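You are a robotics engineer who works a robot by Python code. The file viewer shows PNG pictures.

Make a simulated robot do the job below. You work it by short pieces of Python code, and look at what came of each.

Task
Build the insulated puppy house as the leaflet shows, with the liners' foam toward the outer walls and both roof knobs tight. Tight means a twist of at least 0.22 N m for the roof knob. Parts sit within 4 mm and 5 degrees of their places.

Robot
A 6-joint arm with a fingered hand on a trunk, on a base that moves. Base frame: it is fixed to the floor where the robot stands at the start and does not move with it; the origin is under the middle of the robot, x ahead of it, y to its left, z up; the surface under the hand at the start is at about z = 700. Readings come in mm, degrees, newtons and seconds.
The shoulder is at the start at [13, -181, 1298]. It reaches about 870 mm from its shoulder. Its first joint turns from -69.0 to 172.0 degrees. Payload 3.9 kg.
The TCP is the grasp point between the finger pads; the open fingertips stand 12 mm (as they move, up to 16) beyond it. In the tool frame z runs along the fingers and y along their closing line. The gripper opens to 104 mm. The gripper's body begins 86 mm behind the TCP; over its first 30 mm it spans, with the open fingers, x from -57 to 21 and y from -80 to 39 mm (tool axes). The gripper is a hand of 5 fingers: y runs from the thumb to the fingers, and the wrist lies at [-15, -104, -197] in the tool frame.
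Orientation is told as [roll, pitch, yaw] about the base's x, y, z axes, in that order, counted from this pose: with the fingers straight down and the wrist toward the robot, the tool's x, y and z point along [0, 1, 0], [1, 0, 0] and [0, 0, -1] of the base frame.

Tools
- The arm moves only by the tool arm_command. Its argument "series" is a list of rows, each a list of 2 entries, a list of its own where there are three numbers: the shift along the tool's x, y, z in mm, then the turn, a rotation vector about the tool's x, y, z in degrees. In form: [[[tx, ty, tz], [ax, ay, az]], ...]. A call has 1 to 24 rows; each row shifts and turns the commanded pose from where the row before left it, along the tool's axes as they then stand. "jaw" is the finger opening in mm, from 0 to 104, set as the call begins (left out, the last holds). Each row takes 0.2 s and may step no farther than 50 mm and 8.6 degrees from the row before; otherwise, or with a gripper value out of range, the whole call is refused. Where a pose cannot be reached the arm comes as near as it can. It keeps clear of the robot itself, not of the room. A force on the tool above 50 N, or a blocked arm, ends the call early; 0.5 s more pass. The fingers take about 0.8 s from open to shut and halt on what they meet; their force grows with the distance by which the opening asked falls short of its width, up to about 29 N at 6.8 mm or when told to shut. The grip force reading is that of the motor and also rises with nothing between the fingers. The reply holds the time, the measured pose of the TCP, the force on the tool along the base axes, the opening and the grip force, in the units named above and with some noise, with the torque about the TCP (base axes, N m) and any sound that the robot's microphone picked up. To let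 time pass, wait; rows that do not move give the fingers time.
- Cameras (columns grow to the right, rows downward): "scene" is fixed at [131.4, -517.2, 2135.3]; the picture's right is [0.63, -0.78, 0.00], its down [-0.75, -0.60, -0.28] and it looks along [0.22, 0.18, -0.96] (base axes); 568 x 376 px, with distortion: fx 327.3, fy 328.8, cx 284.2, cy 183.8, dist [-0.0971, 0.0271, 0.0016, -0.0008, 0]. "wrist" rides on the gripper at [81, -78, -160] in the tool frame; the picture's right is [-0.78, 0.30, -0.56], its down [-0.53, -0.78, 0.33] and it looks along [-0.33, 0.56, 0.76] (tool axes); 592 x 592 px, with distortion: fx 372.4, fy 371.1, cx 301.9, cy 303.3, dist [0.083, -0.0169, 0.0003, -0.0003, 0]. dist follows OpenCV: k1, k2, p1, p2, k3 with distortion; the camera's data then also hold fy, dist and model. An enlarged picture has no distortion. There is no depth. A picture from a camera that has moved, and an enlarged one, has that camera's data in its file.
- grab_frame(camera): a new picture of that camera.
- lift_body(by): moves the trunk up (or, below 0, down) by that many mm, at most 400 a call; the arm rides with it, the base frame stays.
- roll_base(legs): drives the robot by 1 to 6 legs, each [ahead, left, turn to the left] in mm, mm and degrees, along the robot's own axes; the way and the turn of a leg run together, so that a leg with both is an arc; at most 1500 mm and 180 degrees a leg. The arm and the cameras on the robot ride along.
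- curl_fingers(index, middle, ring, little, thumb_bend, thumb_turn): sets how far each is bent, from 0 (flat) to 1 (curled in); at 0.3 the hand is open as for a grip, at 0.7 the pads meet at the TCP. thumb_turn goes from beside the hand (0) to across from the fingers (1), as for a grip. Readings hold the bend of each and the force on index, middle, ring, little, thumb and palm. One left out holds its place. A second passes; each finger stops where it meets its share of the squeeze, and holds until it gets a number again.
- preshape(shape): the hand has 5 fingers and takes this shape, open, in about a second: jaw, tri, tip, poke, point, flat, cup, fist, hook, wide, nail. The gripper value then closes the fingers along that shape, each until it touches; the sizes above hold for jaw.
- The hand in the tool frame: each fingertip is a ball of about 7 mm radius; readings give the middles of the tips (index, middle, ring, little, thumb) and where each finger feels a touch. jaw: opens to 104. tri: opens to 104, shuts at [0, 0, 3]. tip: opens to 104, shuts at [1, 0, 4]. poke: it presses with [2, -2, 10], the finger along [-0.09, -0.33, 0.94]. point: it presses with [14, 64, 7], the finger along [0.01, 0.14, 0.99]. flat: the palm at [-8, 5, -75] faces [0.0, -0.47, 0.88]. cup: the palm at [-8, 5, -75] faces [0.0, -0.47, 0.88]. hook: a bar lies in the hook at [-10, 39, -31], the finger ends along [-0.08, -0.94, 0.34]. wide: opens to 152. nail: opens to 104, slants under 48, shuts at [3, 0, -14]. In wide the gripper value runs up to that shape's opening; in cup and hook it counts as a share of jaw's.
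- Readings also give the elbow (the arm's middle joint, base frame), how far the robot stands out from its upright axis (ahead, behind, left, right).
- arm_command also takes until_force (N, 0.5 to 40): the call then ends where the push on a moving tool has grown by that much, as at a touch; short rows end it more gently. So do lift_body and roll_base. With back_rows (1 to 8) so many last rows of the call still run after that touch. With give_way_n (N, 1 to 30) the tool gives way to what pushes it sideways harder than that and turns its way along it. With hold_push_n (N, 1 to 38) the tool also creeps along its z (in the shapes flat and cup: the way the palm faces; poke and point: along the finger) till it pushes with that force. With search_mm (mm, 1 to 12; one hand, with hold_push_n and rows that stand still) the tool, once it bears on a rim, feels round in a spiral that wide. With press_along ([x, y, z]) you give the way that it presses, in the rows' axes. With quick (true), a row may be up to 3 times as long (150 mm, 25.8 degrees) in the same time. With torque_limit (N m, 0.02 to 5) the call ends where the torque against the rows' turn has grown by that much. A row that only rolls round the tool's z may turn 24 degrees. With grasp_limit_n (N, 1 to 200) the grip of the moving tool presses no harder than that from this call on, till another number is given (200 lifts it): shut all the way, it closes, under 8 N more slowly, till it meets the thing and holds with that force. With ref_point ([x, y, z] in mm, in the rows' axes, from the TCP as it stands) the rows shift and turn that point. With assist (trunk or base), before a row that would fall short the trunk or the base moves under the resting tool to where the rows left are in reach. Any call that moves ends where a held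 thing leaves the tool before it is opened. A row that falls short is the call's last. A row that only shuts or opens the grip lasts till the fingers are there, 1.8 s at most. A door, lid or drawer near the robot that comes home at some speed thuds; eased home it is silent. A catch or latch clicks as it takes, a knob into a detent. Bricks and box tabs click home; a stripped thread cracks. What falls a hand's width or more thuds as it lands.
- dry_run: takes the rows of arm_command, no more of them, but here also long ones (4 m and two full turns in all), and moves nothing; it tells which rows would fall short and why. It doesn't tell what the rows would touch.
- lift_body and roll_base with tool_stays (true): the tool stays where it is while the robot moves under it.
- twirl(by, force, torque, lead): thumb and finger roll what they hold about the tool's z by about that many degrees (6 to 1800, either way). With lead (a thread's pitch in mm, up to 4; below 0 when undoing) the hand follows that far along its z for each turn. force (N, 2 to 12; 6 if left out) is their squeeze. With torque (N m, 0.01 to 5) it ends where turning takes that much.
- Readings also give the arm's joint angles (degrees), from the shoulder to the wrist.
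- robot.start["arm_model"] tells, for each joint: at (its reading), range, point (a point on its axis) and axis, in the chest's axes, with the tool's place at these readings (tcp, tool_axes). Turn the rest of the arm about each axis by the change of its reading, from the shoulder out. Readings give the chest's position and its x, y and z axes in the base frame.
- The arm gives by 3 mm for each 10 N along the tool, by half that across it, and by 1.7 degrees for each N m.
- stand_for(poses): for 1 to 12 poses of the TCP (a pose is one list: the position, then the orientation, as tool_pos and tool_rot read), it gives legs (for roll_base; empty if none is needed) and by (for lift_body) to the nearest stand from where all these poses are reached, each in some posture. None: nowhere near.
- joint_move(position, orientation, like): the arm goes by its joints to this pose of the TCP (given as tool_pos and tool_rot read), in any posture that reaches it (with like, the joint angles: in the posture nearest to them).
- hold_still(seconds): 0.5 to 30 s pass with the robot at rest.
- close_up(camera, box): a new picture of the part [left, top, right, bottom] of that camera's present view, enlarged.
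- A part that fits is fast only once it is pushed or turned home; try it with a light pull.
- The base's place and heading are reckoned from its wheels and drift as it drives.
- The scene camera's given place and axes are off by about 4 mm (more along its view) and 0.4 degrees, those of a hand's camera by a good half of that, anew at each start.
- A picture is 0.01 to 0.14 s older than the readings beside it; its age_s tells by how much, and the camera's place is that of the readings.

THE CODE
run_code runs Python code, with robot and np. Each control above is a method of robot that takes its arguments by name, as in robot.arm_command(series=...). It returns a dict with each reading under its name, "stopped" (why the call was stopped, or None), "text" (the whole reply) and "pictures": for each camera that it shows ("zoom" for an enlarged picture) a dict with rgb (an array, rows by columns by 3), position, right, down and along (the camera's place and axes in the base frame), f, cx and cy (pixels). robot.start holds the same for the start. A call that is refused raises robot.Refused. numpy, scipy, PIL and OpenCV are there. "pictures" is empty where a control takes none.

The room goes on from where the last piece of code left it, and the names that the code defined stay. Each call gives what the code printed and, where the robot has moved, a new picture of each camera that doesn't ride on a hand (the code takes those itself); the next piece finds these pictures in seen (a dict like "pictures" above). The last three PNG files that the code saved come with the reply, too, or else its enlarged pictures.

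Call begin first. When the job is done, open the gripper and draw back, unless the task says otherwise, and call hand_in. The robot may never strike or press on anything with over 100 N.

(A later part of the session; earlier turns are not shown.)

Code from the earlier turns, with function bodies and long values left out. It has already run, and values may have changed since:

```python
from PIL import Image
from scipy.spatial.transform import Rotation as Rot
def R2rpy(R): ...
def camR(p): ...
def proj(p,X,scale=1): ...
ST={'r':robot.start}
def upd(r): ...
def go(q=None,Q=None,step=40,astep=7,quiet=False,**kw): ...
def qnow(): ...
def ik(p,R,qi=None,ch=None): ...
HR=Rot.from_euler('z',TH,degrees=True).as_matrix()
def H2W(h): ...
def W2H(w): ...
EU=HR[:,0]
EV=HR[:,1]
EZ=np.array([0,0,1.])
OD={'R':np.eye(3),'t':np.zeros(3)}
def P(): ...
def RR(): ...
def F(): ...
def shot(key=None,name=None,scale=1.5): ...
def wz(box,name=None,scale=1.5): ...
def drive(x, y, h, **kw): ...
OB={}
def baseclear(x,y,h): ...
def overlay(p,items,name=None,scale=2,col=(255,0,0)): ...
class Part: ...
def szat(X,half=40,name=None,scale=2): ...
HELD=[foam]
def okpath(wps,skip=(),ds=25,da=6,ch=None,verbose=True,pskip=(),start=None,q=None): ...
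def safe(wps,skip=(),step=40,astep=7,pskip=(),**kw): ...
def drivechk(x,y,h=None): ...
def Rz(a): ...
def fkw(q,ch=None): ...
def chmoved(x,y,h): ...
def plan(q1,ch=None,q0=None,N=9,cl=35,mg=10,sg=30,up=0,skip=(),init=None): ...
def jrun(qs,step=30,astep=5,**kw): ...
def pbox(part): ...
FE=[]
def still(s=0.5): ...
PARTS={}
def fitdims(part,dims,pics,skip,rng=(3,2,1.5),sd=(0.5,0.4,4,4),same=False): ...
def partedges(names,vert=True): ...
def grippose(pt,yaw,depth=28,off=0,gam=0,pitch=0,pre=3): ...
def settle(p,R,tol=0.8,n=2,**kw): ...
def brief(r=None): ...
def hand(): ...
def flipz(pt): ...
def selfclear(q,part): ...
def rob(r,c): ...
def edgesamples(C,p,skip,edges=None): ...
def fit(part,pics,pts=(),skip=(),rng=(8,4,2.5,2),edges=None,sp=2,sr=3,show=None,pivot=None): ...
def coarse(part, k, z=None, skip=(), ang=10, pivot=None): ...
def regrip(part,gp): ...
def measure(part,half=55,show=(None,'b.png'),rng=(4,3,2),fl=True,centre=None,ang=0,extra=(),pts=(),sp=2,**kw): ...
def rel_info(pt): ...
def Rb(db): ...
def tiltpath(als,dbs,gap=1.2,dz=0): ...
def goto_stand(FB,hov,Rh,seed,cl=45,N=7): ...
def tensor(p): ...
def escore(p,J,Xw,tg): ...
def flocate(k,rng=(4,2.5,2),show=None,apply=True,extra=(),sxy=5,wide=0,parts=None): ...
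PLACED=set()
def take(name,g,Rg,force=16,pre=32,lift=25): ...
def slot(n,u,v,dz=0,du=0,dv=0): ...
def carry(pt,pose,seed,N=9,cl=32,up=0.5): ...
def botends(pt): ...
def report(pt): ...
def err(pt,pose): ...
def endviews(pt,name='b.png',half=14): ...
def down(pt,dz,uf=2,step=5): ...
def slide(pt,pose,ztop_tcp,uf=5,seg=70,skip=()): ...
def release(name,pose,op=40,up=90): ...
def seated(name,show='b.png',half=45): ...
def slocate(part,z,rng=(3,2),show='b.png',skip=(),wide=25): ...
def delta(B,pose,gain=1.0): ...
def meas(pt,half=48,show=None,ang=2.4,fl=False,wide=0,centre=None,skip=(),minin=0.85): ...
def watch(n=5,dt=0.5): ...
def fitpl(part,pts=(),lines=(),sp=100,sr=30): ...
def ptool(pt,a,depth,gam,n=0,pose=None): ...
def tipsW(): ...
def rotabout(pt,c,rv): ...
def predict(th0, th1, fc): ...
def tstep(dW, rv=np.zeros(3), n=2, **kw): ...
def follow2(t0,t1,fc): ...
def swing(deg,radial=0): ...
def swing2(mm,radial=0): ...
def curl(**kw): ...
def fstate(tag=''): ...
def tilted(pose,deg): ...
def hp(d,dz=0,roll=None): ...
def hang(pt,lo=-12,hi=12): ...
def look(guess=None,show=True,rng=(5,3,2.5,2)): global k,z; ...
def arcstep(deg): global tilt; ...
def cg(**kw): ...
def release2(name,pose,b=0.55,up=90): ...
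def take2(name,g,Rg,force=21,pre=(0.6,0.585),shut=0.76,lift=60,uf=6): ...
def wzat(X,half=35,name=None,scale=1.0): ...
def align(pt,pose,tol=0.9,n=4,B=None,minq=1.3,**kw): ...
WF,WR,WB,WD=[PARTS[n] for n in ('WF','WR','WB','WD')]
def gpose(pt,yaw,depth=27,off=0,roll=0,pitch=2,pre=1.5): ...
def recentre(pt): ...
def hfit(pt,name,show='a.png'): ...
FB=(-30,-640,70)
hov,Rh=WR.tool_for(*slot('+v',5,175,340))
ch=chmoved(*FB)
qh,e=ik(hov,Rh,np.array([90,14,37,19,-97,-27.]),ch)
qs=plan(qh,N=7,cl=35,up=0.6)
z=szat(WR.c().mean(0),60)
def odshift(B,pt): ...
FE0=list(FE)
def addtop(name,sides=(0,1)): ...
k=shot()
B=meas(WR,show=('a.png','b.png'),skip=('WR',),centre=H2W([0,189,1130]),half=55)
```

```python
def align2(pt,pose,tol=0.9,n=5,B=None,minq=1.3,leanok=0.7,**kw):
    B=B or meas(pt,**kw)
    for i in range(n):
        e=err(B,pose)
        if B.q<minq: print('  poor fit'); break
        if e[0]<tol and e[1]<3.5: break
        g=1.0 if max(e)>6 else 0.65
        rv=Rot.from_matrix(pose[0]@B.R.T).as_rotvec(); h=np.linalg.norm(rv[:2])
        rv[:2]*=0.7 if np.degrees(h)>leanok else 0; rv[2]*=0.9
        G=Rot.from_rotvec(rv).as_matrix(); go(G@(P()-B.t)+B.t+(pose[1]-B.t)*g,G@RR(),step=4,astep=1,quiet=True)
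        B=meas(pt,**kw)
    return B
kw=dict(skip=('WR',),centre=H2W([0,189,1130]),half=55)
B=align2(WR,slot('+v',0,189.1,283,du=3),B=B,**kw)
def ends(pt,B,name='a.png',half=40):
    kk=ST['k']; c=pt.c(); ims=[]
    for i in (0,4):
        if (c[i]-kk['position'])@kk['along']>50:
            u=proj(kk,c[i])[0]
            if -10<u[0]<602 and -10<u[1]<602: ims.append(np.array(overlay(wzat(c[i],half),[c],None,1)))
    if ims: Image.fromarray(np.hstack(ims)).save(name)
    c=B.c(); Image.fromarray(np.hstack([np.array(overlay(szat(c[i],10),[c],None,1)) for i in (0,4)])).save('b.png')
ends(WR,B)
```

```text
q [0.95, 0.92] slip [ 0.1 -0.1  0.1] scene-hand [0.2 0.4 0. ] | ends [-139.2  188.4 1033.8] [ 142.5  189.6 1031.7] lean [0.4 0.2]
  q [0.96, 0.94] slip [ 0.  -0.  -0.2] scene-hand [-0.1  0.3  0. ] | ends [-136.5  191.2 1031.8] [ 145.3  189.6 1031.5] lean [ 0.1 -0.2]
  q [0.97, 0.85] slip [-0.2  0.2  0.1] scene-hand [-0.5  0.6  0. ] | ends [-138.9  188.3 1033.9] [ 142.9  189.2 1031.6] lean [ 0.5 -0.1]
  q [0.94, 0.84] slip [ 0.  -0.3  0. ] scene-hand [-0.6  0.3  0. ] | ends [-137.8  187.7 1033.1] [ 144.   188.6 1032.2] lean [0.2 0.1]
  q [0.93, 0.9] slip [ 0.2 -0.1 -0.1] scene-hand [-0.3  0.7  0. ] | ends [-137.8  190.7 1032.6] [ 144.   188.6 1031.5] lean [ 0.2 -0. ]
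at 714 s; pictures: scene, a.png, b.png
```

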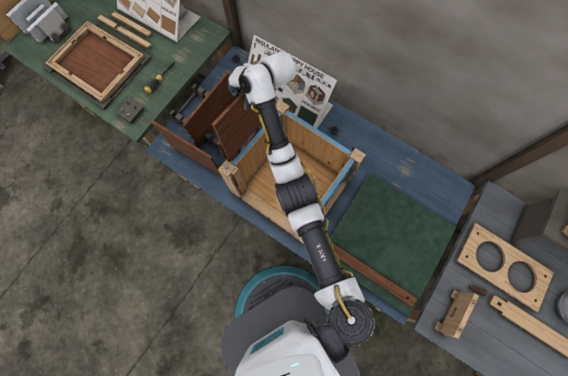

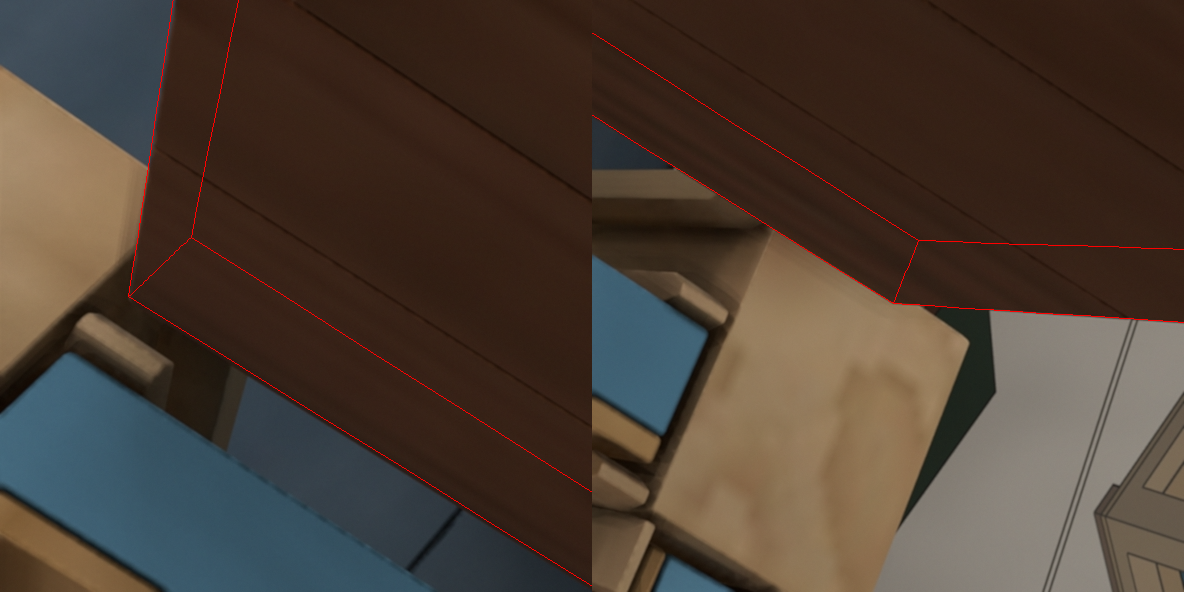

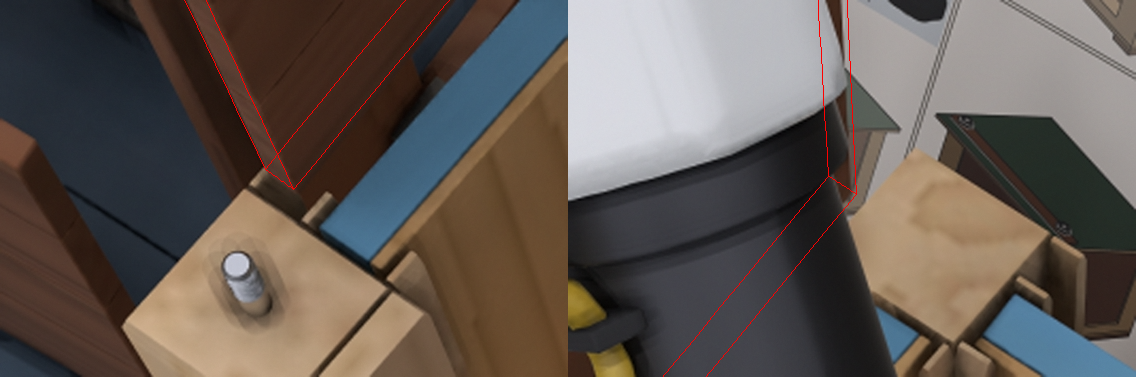

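```python
go(P()-EV*0.7-EZ*3,None,quiet=True)
ok=down(WR,33,uf=2,step=3); print(ok)
B=meas(WR,**kw); hand()
if ok: B=align2(WR,slot('+v',0,189.1,244,du=-0.5),B=B,n=3,**kw)
ends(WR,B)
```

```text
t 717.3 W [ 461.1 -101.9 1234.2] H [  -4.3  183.9 1234.2] rpy [-1.  -1.5 98.9] F [-0.2 -0.7 -3.1] M [0.01, -0.05, -0.03] open 5.6 g 18.2  
True
  q [0.97, 0.92] slip [ 0.1  0.3 -0.1] scene-hand [0.4 0.  0. ] | ends [-139.4  190.4  996.6] [142.4 187.4 994.5] lean [ 0.4 -0.2]
  open 5.6 g 17.8 ff [10.1, 8.0, 0.0, 0.0, 18.0, 0.0] touch [[8.0, 7.8, 3.2], [-9.7, 7.3, 0.7], None, None, [0.0, -0.3, 1.1]]
  q [0.98, 0.95] slip [-0.1  0.2 -0. ] scene-hand [-0.1  0.5  0. ] | ends [-139.2  190.4  994.3] [142.6 189.6 993.3] lean [ 0.2 -0.3]
  q [0.99, 0.93] slip [ 0.1 -0.2 -0.3] scene-hand [0.3 0.6 0. ] | ends [-140.3  190.8  992.6] [141.5 188.7 992. ] lean [ 0.1 -0.4]
  q [0.98, 0.92] slip [ 0.3 -0.  -0.2] scene-hand [-0.1 -0.5 -0. ] | ends [-140.4  190.8  993.1] [141.4 190.3 992.9] lean [ 0.  -0.7]
at 721 s; pictures: scene, a.png, b.png
```

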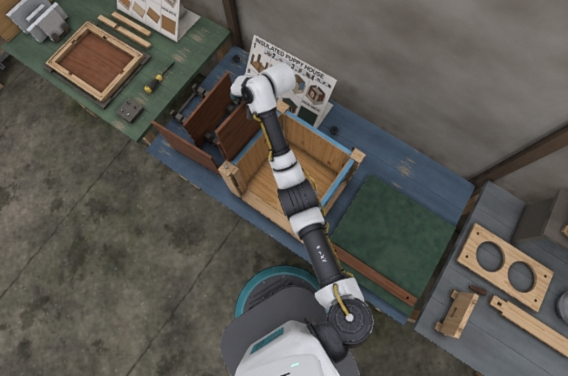

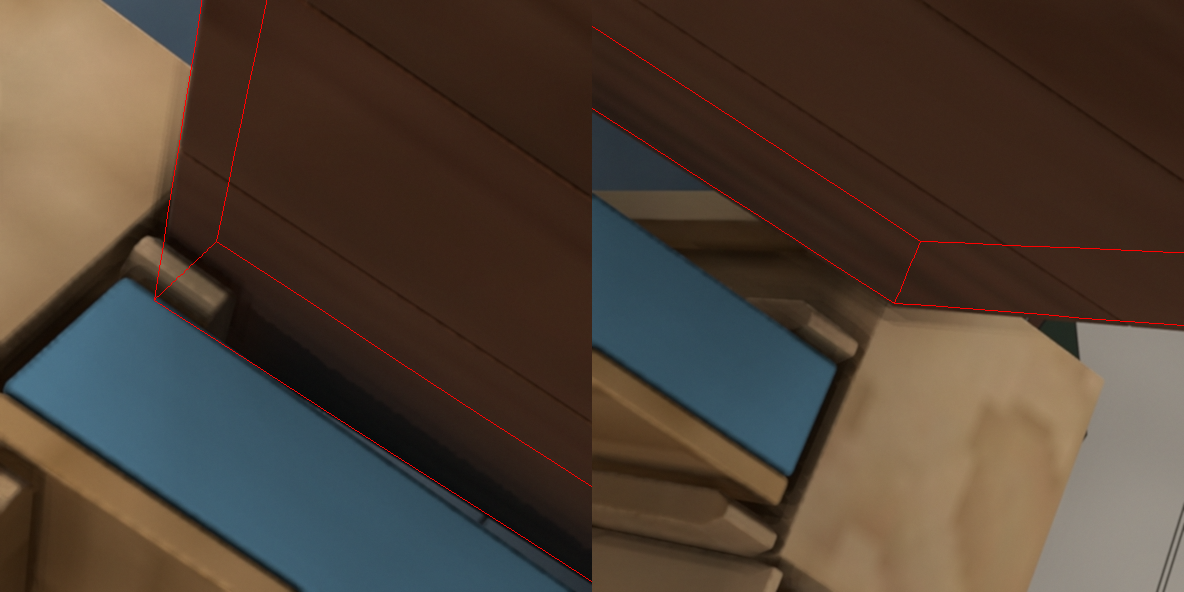

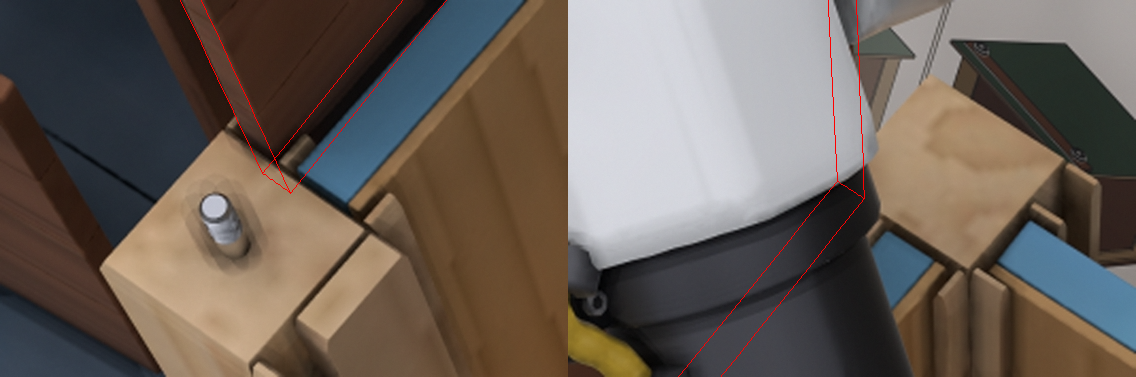

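```python
go(P()-EU*0.5-EZ*2+EV*0.5,None,quiet=True)
ok=down(WR,33,uf=2,step=3); print(ok)
B=meas(WR,**kw); hand(); ends(WR,B)
```

```text
t 723.0 W [ 459.6 -102.2 1219.5] H [  -5.9  183.7 1219.5] rpy [-1.4 -1.6 99.8] F [ 0.2 -0.2 -3.9] M [-0.02, -0.02, -0.03] open 5.6 g 18.4 STOP: stopped in row 6: the force on the tool changed by as much as was asked; the commanded pose now lies on the row's line, as far along as the tool got
False
  q [0.96, 0.99] slip [-0.5 -3.1  0.2] scene-hand [-0.9 -0.5 -0. ] | ends [-128.9  188.7  975.8] [152.5 189.2 990.5] lean [-3.  -0.1]
  open 5.6 g 18.4 ff [9.8, 8.7, 0.0, 0.1, 18.3, 0.0] touch [[7.8, 8.4, 3.7], [-10.3, 7.0, 1.1], None, None, [0.8, -1.1, 1.2]]
at 723 s; pictures: scene, a.png, b.png
```

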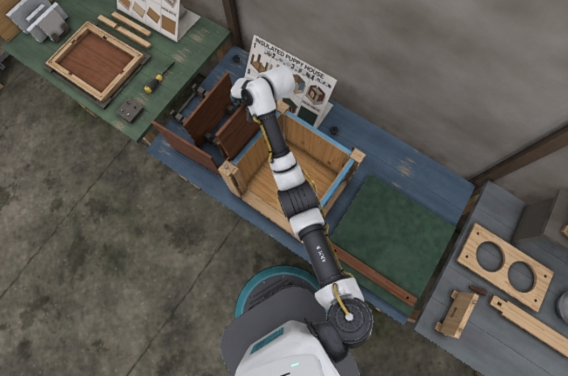

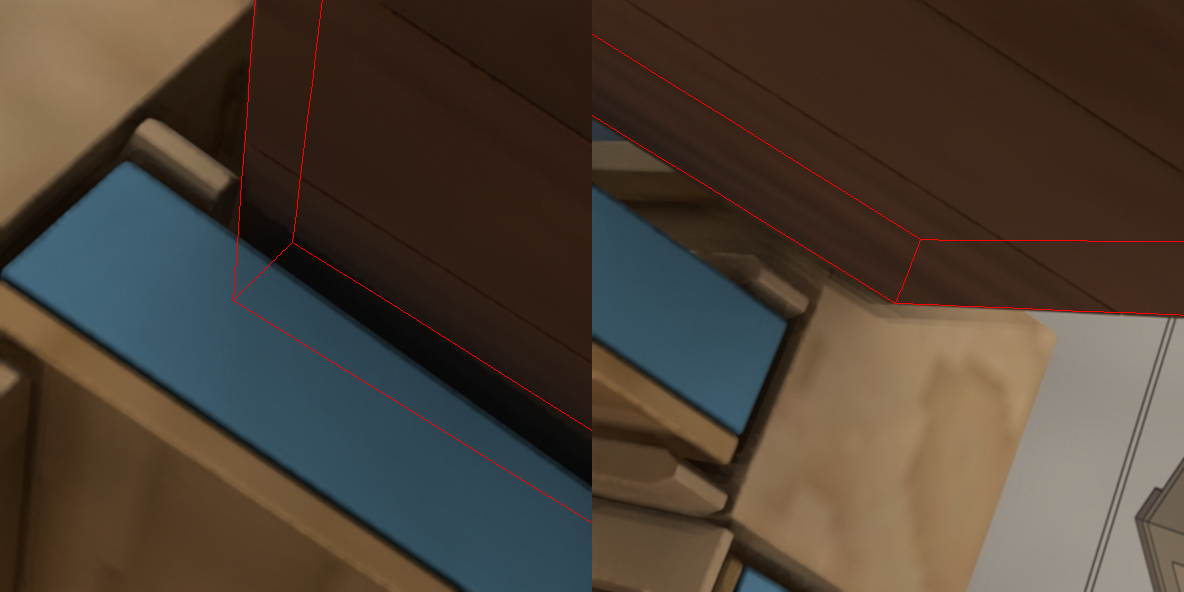

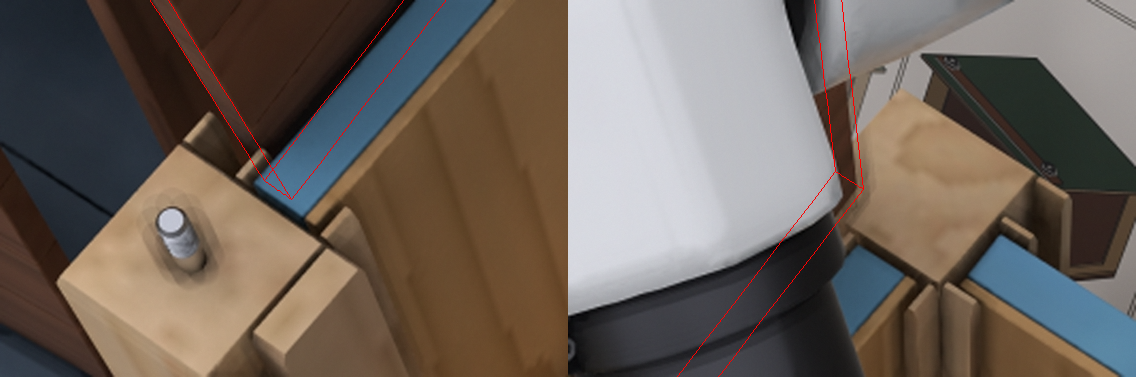

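```python
r=go(P()+EZ*62,None,step=5,until_force=4); WR.follow()
B=meas(WR,**kw)
B=align2(WR,slot('+v',0,189.1,284,du=3),B=B,n=4,**kw)
def grooveview(pt,B,name='a.png',half=36,axis='v',c0=189.1,w=11.2):
    # wrist zooms of both lower corners, with the groove mouths (green) and the plumb foot of the corner (yellow)
    kk=ST['k']; flocate(kk,apply=False); A=Part(pt.loc,pt.R,pt.t); fit(A,[kk],rng=(3,2),sp=4,sr=0.5,skip=kw['skip']); c=A.c(); h=W2H(c); print('  wrist ends',((h[0]+h[2])/2).round(1),((h[4]+h[6])/2).round(1)); ims=[]
    for i in (0,4):
        u=proj(kk,c[i])[0]
        if not((c[i]-kk['position'])@kk['along']>50 and -10<u[0]<602 and -10<u[1]<602): continue
        x0=np.clip(u[0]-half,0,592-2*half); y0=np.clip(u[1]-half,0,592-2*half); e=wz([x0,y0,x0+2*half,y0+2*half])
        dR=camR(kk)@camR(shot0).T if 0 else None
        ims.append(np.array(overlay(e,[pt.c()],None,1)))
    Image.fromarray(np.hstack(ims)).save(name); return A
A=grooveview(WR,B)
```

```text
t 726.6 W [ 459.9 -102.  1282.9] H [  -5.6  183.8 1282.9] rpy [-1.3 -1.6 99.7] F [ 0.2  1.3 -2.9] M [0.01, -0.01, 0.06] open 5.6 g 18.0  
  q [0.97, 0.96] slip [-0.1  3.2  0.2] scene-hand [-1.9  0.8 -0. ] | ends [-143.   187.5 1046.4] [ 138.8  188.5 1044.6] lean [ 0.4 -0. ]
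  q [0.93, 0.87] slip [-0.1 -0.7 -0.3] scene-hand [ 0.2  0.  -0. ] | ends [-134.8  187.9 1030.7] [ 147.   187.2 1032.1] lean [-0.3  0.1]
  q [0.96, 0.96] slip [0.1 0.8 0.2] scene-hand [-1.  0. -0.] | ends [-139.4  188.8 1034.7] [ 142.4  190.1 1033.1] lean [0.3 0. ]
  q [0.96, 0.86] slip [-0.1 -0.2  0.1] scene-hand [-0.8 -0.1 -0. ] | ends [-138.4  187.3 1033.9] [ 143.4  188.6 1032.7] lean [0.2 0.1]
  q [0.93, 0.95] slip [ 0.3 -0.2 -0.1] scene-hand [ 0.4 -0.3  0. ] | ends [-137.6  191.3 1032.2] [ 144.2  189.4 1031.3] lean [ 0.2 -0.1]
  flocate: shift [ 0.7 -1.4] yaw 0.34 dz 0.0 n 65 / 83 res 0.38
  fit: d [-0.3 -0.8  0. ] rot [-0.04, -0.12, 0.25] n ['102/105'] res 0.13 inl 0.98
  wrist ends [-137.9  190.2 1032. ] [ 143.9  188.8 1031.6]
at 732 s; pictures: scene, a.png
```

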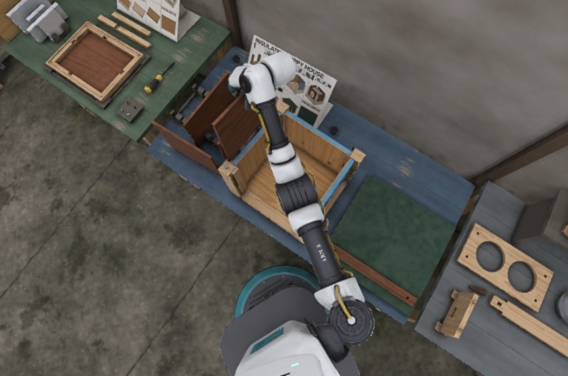

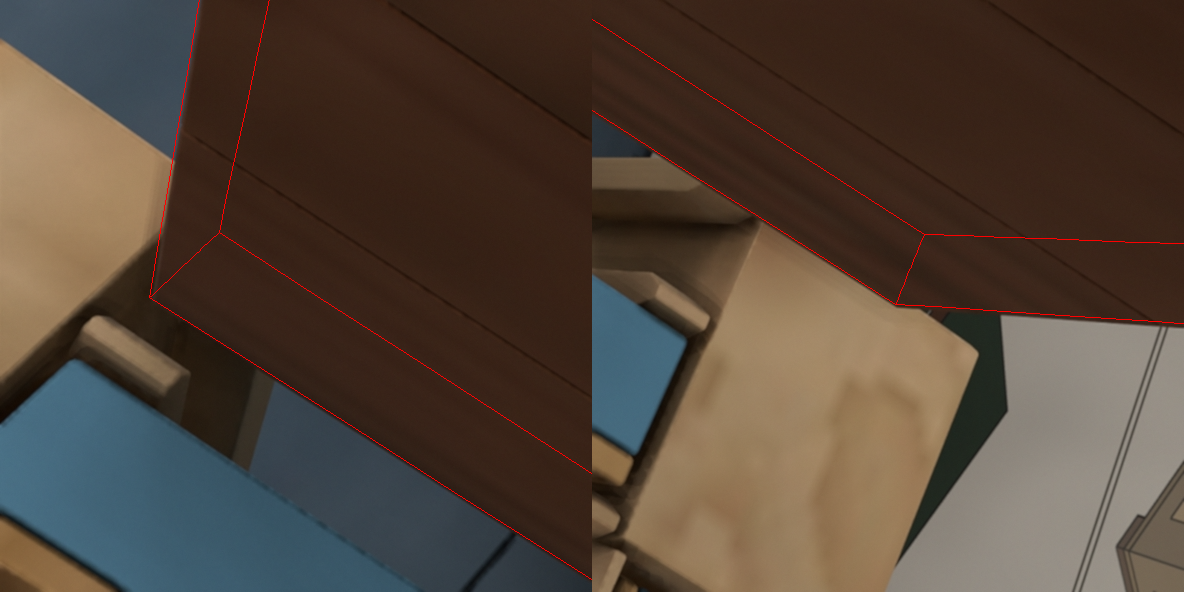

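```python
go(P()-EV*1.3-EZ*3,None,quiet=True)
ok=down(WR,30,uf=1.5,step=3); print(ok)
B=meas(WR,**kw); A=grooveview(WR,B)
```

```text
t 733.9 W [ 463.6 -101.  1263.1] H [  -1.8  184.7 1263.1] rpy [-1.1 -1.5 99.2] F [ 0.5 -0.4 -3.4] M [-0.02, -0.01, 0.0] open 5.6 g 18.1 STOP: stopped in row 4: the force on the tool changed by as much as was asked; the commanded pose now lies on the row's line, as far along as the tool got
False
  q [0.92, 0.86] slip [-0.   0.1 -0.1] scene-hand [0.4 0.  0. ] | ends [-137.5  190.2 1025.1] [ 144.3  187.8 1023.8] lean [ 0.3 -0. ]
  flocate: shift [ 0.6 -1. ] yaw 0.29 dz -0.0 n 62 / 82 res 0.46
  fit: d [ 0.4  0.1 -0.4] rot [-0.16, 0.08, 0.37] n ['101/105'] res 0.11 inl 0.95
  wrist ends [-137.7  189.1 1024.5] [ 144.1  187.9 1023.5]
at 734 s; pictures: scene, a.png
```

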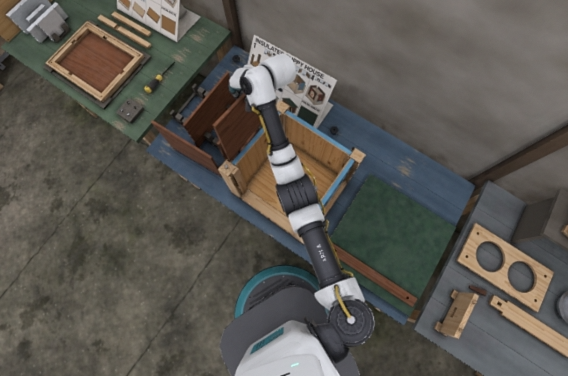

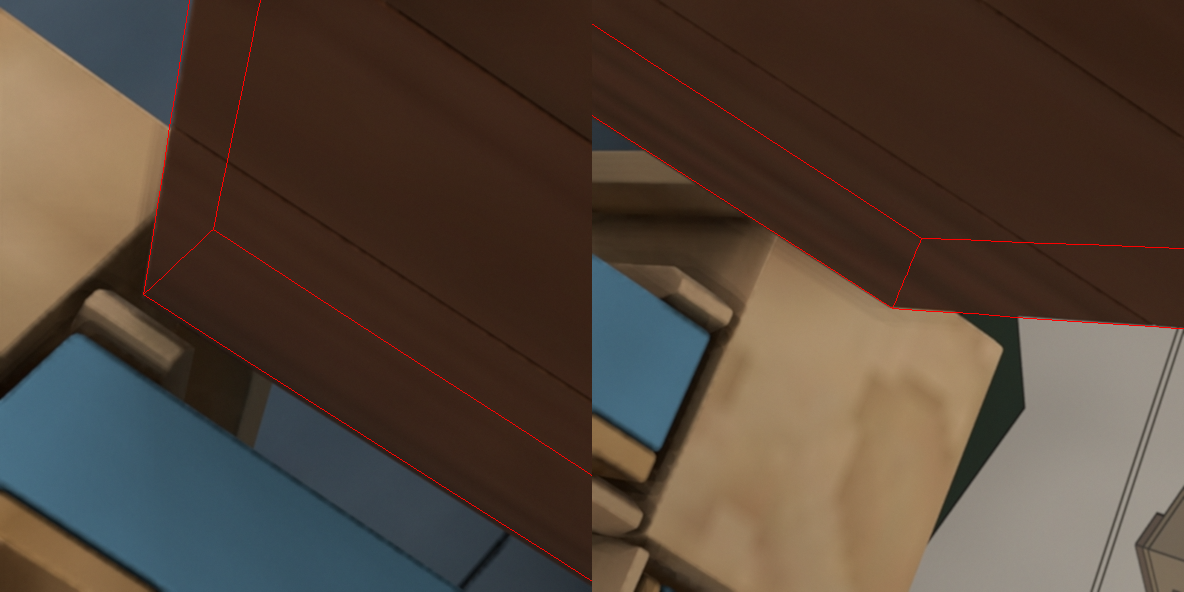

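```python
ok=down(WR,28,uf=2.2,step=3); print(ok)
B=meas(WR,**kw); A=grooveview(WR,B)
```

```text
t 736.9 W [ 463.  -102.4 1234.3] H [  -2.5  183.3 1234.3] rpy [-1.1 -1.6 99.3] F [ 0.1 -0.  -2.7] M [0.02, 0.03, 0.0] open 5.6 g 17.8  
True
  q [0.96, 0.96] slip [ 0.2  0.1 -0. ] scene-hand [-0.9  0.4  0. ] | ends [-138.8  190.3  997.3] [143.  187.5 995.8] lean [ 0.3 -0.3]
  flocate: shift [ 0.2 -3.2] yaw 0.04 dz -0.0 n 55 / 89 res 0.40
  fit: d [-0.1 -3.2 -0.1] rot [0.04, -0.03, -0.0] n ['70/73'] res 0.08 inl 1.00
  wrist ends [-138.1  187.1  997.2] [143.7 183.8 995.7]
at 737 s; pictures: scene, a.png
```

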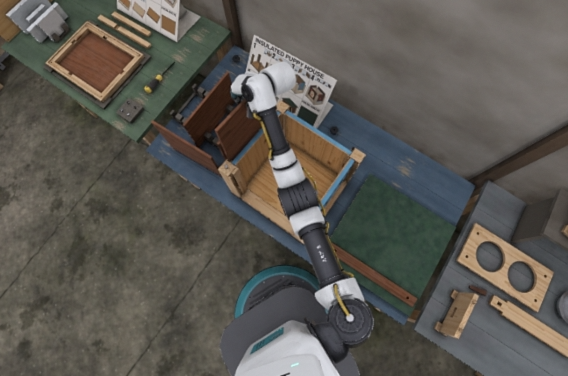

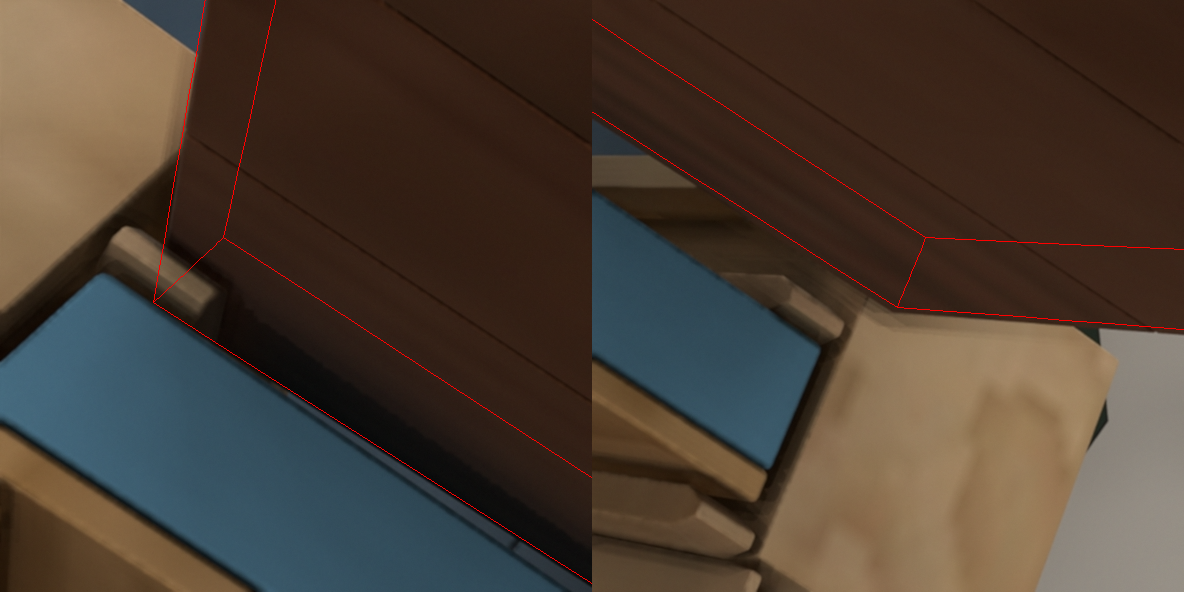

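```python
go(P()-EU*3.5-EZ*6,None,step=2,quiet=True); WR.follow()
B=meas(WR,**kw); ends(WR,B,half=30)
```

```text
q [0.95, 0.95] slip [-0.2 -0.1  0.2] scene-hand [-0.7 -0.1  0. ] | ends [-141.6  190.2  990.9] [140.2 188.2 990.3] lean [0.1 0. ]
at 739 s; pictures: scene, a.png, b.png
```

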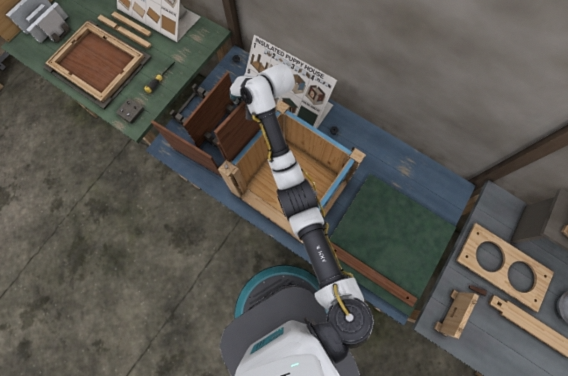

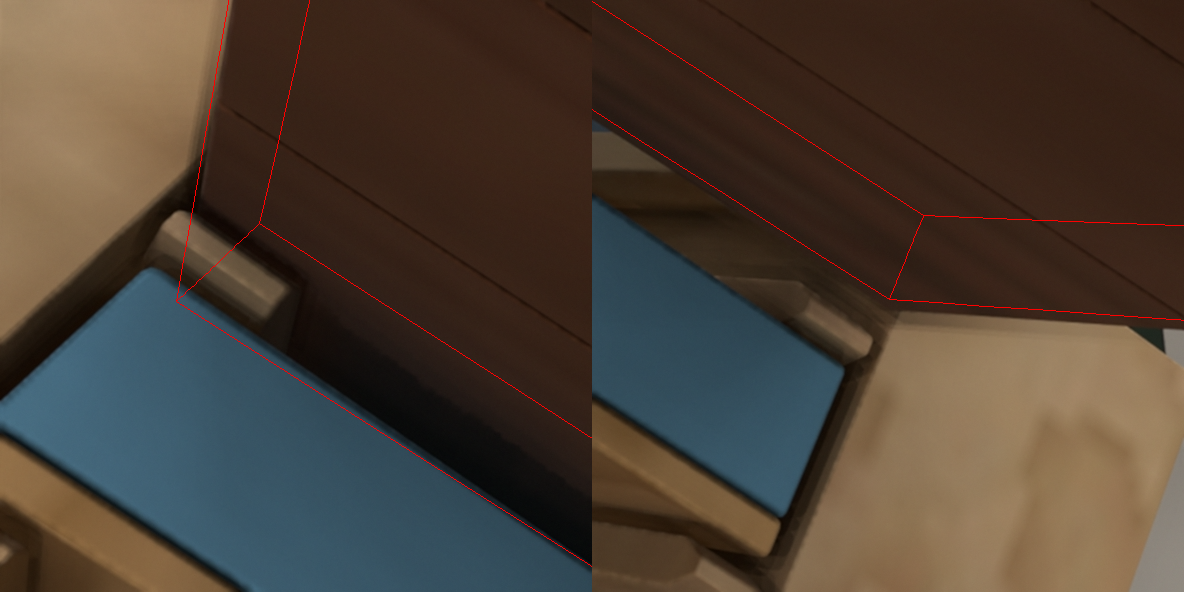

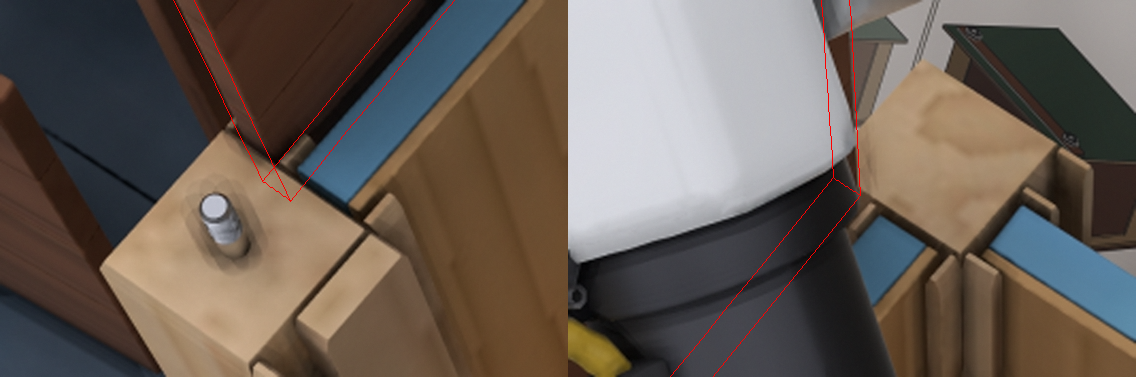

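```python
r=go(P()-EU*1.0-EZ*9,None,step=1.5,until_force=2.2); WR.follow()
B=meas(WR,**kw)
if not r['stopped'] and abs(np.degrees(B.R[:,2]@EU))<1:
    ok=down(WR,30,uf=2.5,step=3); B=meas(WR,**kw)
ends(WR,B,half=30)
```

```text
t 740.7 W [ 458.9 -102.5 1219.9] H [  -6.6  183.4 1219.9] rpy [-1.1 -1.6 99.3] F [-0.5 -0.8 -3.8] M [0.0, -0.01, 0.01] open 5.6 g 17.9  
  q [0.99, 0.95] slip [ 0.4 -0.2 -0.3] scene-hand [-0.7  0.3  0. ] | ends [-140.9  191.5  981.7] [140.8 188.  982.6] lean [-0.2 -0.5]
t 743.6 W [ 458.3 -103.  1188.6] H [  -7.3  183.  1188.6] rpy [-1.2 -1.6 99.3] F [-0.4 -0.4 -3.4] M [0.05, -0.02, 0.01] open 5.6 g 18.3  
  q [0.99, 0.95] slip [-0.2 -0.5 -0.1] scene-hand [-1.1  0.5  0. ] | ends [-140.3  191.1  949.5] [141.5 187.1 952.3] lean [-0.6 -0.4]
at 744 s; pictures: scene, a.png, b.png
```

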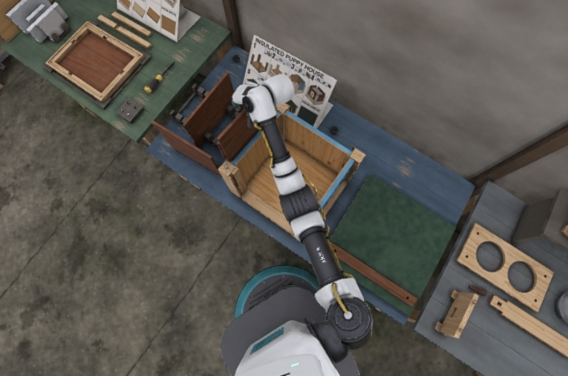

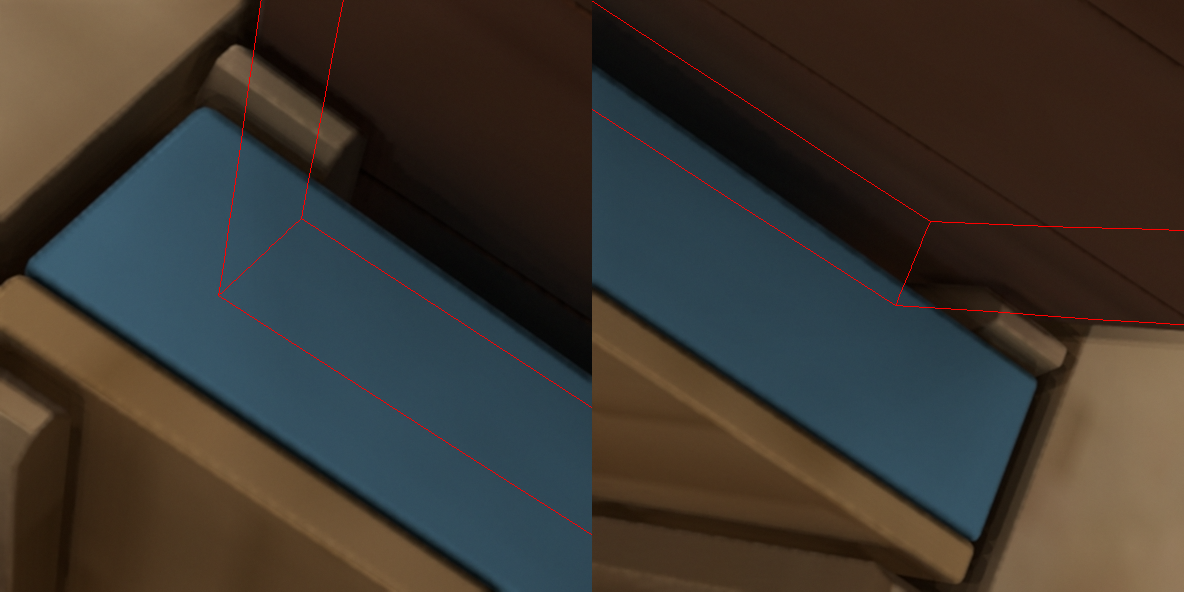

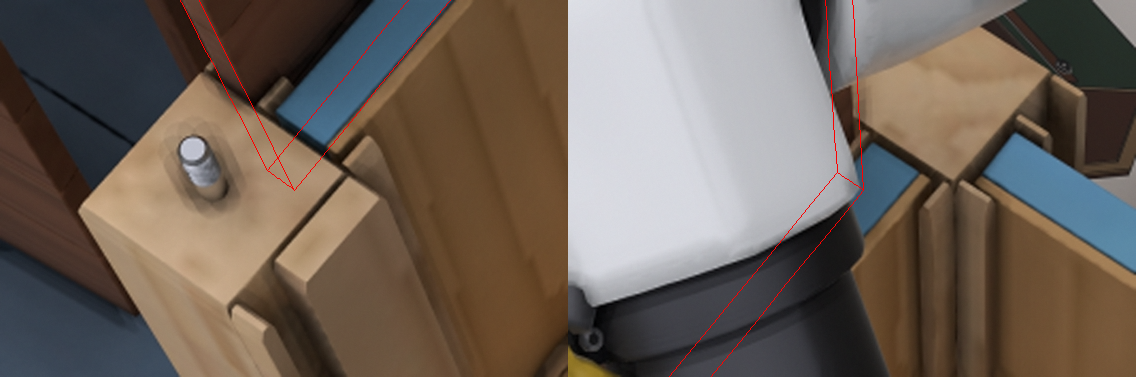

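```python
SL=slot('+v',0,189.1); r=slide(WR,slot('+v',0.8,188.6),1021,uf=5); hand(); print(qnow(),W2H(tipsW()).round(1))
B=meas(WR,show=('a.png','b.png'),skip=('WR',))
```

```text
check: margin 21 err 0 sig 96 dq 3 arm 72 studR 8  q [ 59.  11.  61.  28. -87. -31.]
t 748.1 W [ 458.2 -101.3 1119.9] H [  -7.3  184.6 1119.9] rpy [-1.1 -1.6 99.3] F [-1.1  0.1 -3.7] M [-0.02, 0.01, -0.01] open 5.6 g 18.3  
  check: margin 28 err 0 sig 90 dq 3 arm 44 studR 8  q [ 54.  11.  58.  28. -79. -35.]
t 751.5 W [ 460.7 -101.6 1047.8] H [  -4.7  184.2 1047.8] rpy [-1.1 -1.6 99.4] F [-0.3  1.2 -2.7] M [0.02, 0.01, 0.01] open 5.7 g 18.6  
  check: margin 34 err 0 sig 85 dq 2 arm 33 LR 29  q [ 52.  11.  55.  29. -75. -36.]
t 753.2 W [ 459.5 -102.2 1020.4] H [  -6.   183.7 1020.4] rpy [-1.4 -1.3 99.4] F [-0.4  3.7 -3.5] M [0.0, -0.05, -0.02] open 5.9 g 18.5  
  open 5.9 g 18.5 ff [11.0, 9.6, 0.0, 0.1, 16.6, 0.0] touch [[8.1, 10.1, 2.7], [-9.8, 7.9, 1.6], None, None, [1.0, -1.1, 0.9]]
[ 52.1  10.4  55.9  27.8 -75.9 -36.1] [[ -13.9  196.8 1017.9]
 [   1.9  196.8 1019.8]
 [  17.9  172.1 1079.5]
 [  28.6  178.  1083. ]
 [  -7.1  176.9 1019.7]]
  q [0.94, 0.84] slip [ 0.4  0.4 -0.2] scene-hand [-0.4  0.1  0. ] | ends [-138.7  192.1  781.5] [143.1 187.4 783.7] lean [-0.5 -0.4]
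at 754 s; pictures: scene, a.png, b.png
```

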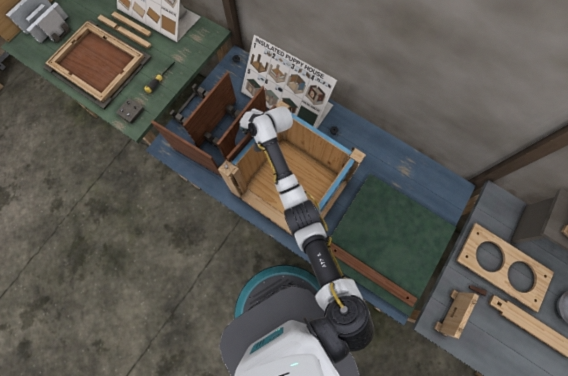

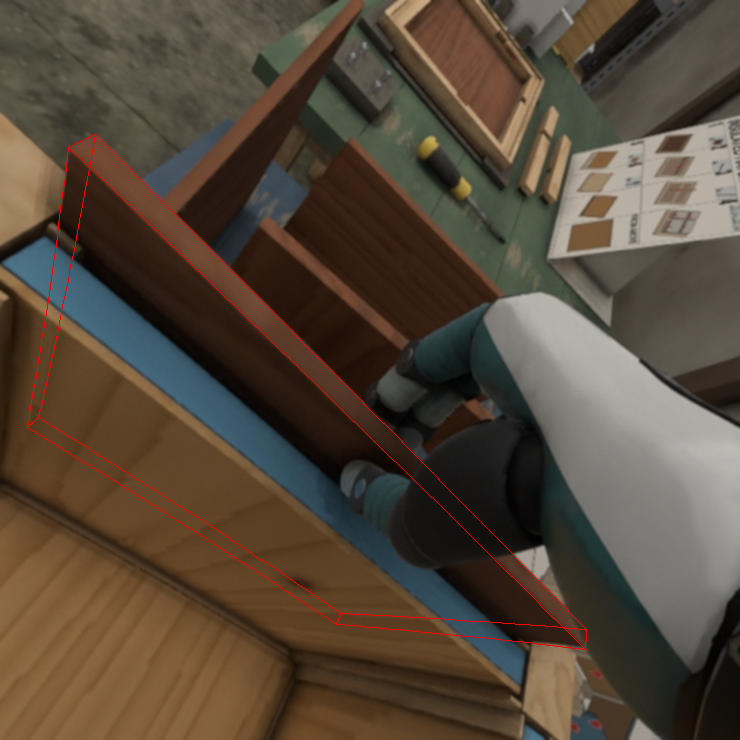

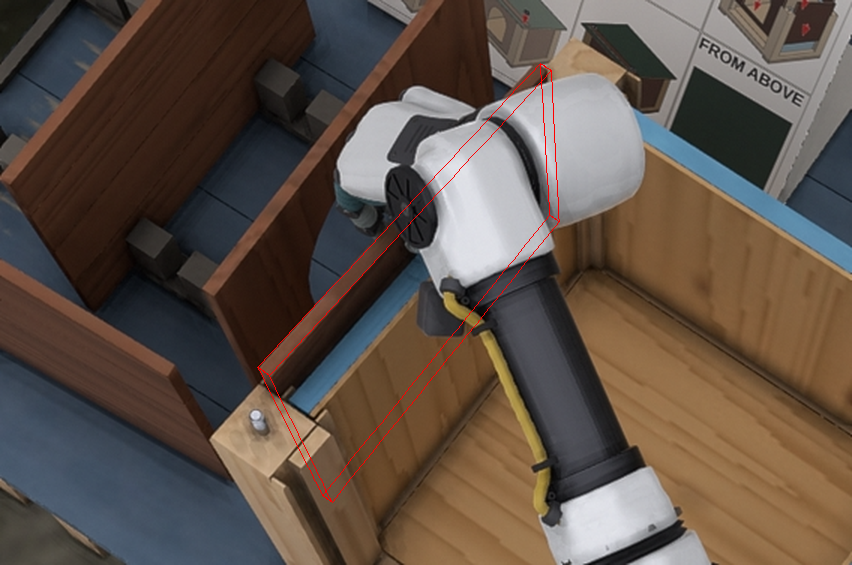

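```python
HELD.clear()
print(okpath([(P()-EZ*36,RR())],skip=('LR',)))
cg(thumb_bend=0.40); still(0.5); hand(); print(W2H(tipsW()).round(1),F())
k=shot(None,'a.png',1.25)
```

```text
check: margin 34 err 0 sig 76 dq 3 arm 29 studR 8  q [ 51.  11.  51.  29. -70. -39.]
True
  curl [0.66, 0.68, 0.97, 0.96, 0.43, 0.99] ff [0.1, 0.0, 0.0, 0.0, 0.0, 0.0] open 45.3 F [-0.6 -0.5 -0.2] 
  open 45.8 g 0.1 ff [0.0, 0.0, 0.0, 0.1, 0.0, 0.0] touch None
[[ -13.5  194.9 1020.3]
 [   3.4  194.9 1022. ]
 [  18.1  170.1 1082. ]
 [  28.8  176.  1085.7]
 [  -0.1  134.8 1019. ]] [0.2 0.1 0. ]
at 755 s; pictures: scene, a.png
```

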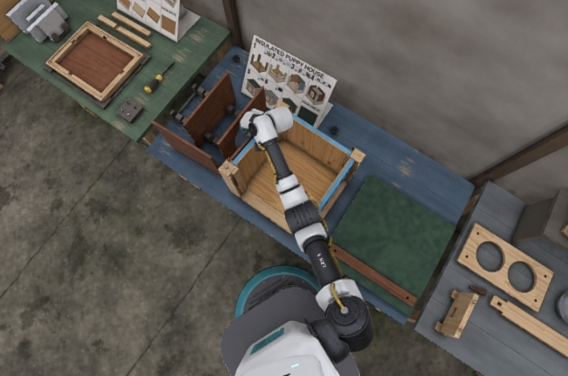

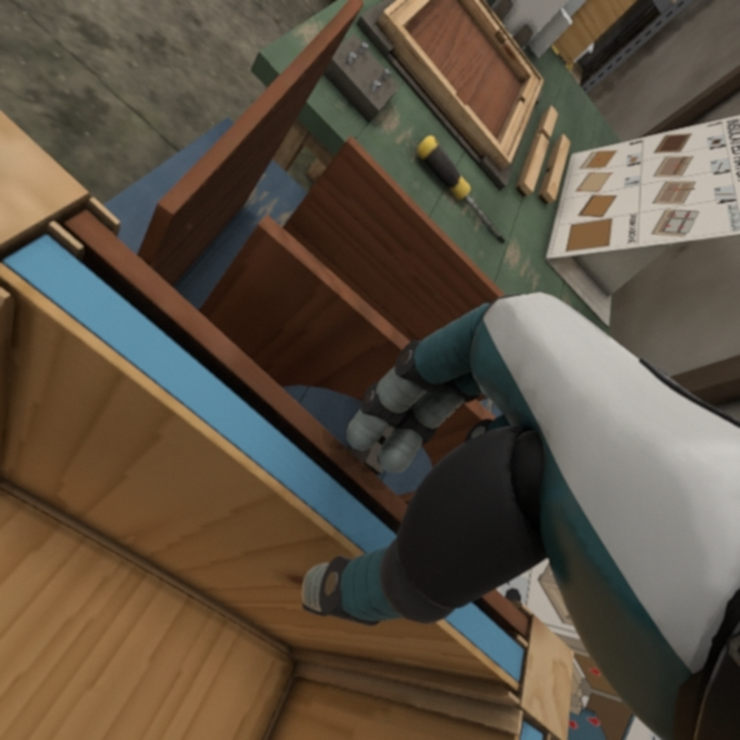

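```python
print([l for l in ST['r']['text'].split('\n') if 'sound' in l or 'hear' in l or 'mic' in l])
def cg(**kw):
    r=upd(robot.curl_fingers(**kw)); print('  curl',r['bend'],'ff',r['finger forces'],'open',r['opening'],'F',(F()@HR).round(1),r['stopped'] or '',[ (a,r[a]) for a in r if a not in KN]); return r
KN=set(ST['r'])|{'touch','mean force','joints allow'}
WR.R,WR.t=SL; WR.rel=None; safe([(P()+EZ*90,None)],step=20); OB['WR']=pbox(WR); PLACED.add('WR'); cg(index=0.52,middle=0.52,thumb_bend=0.51)
k,z=seated('WR',half=55); overlay(k,[WR.c()],'a.png',1.25)
```

```text
[]
  check: margin 28 err 0 sig 86 dq 3 arm 34 studR 8  q [ 58.  11.  62.  27. -87. -32.]
t 757.2 W [ 461.1 -103.3 1111.9] H [  -4.4  182.5 1111.9] rpy [-1.6 -1.3 99.4] F [0.2 0.8 0.3] M [0.03, -0.01, 0.0] open 45.8 g 0.0  
  curl [0.52, 0.52, 0.97, 0.96, 0.52, 1.0] ff [0.1, 0.0, 0.0, 0.0, 0.0, 0.0] open 48.8 F [-0.3 -0.8 -0.2]  []
  flocate: shift [-0.6 -0.8] yaw 0.61 dz 0.1 n 291 / 297 res 0.33
  fit: d [-0.2  0.2  0.7] rot [0.09, 0.06, -0.08] n ['36/36', '25/28'] res 0.39 inl 0.98
  top corners [[-141.0, 184.7, 1025.3], [-140.9, 193.8, 1025.3], [140.8, 184.4, 984.8], [140.8, 193.5, 984.8]]
at 759 s; pictures: scene, b.png, a.png
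```

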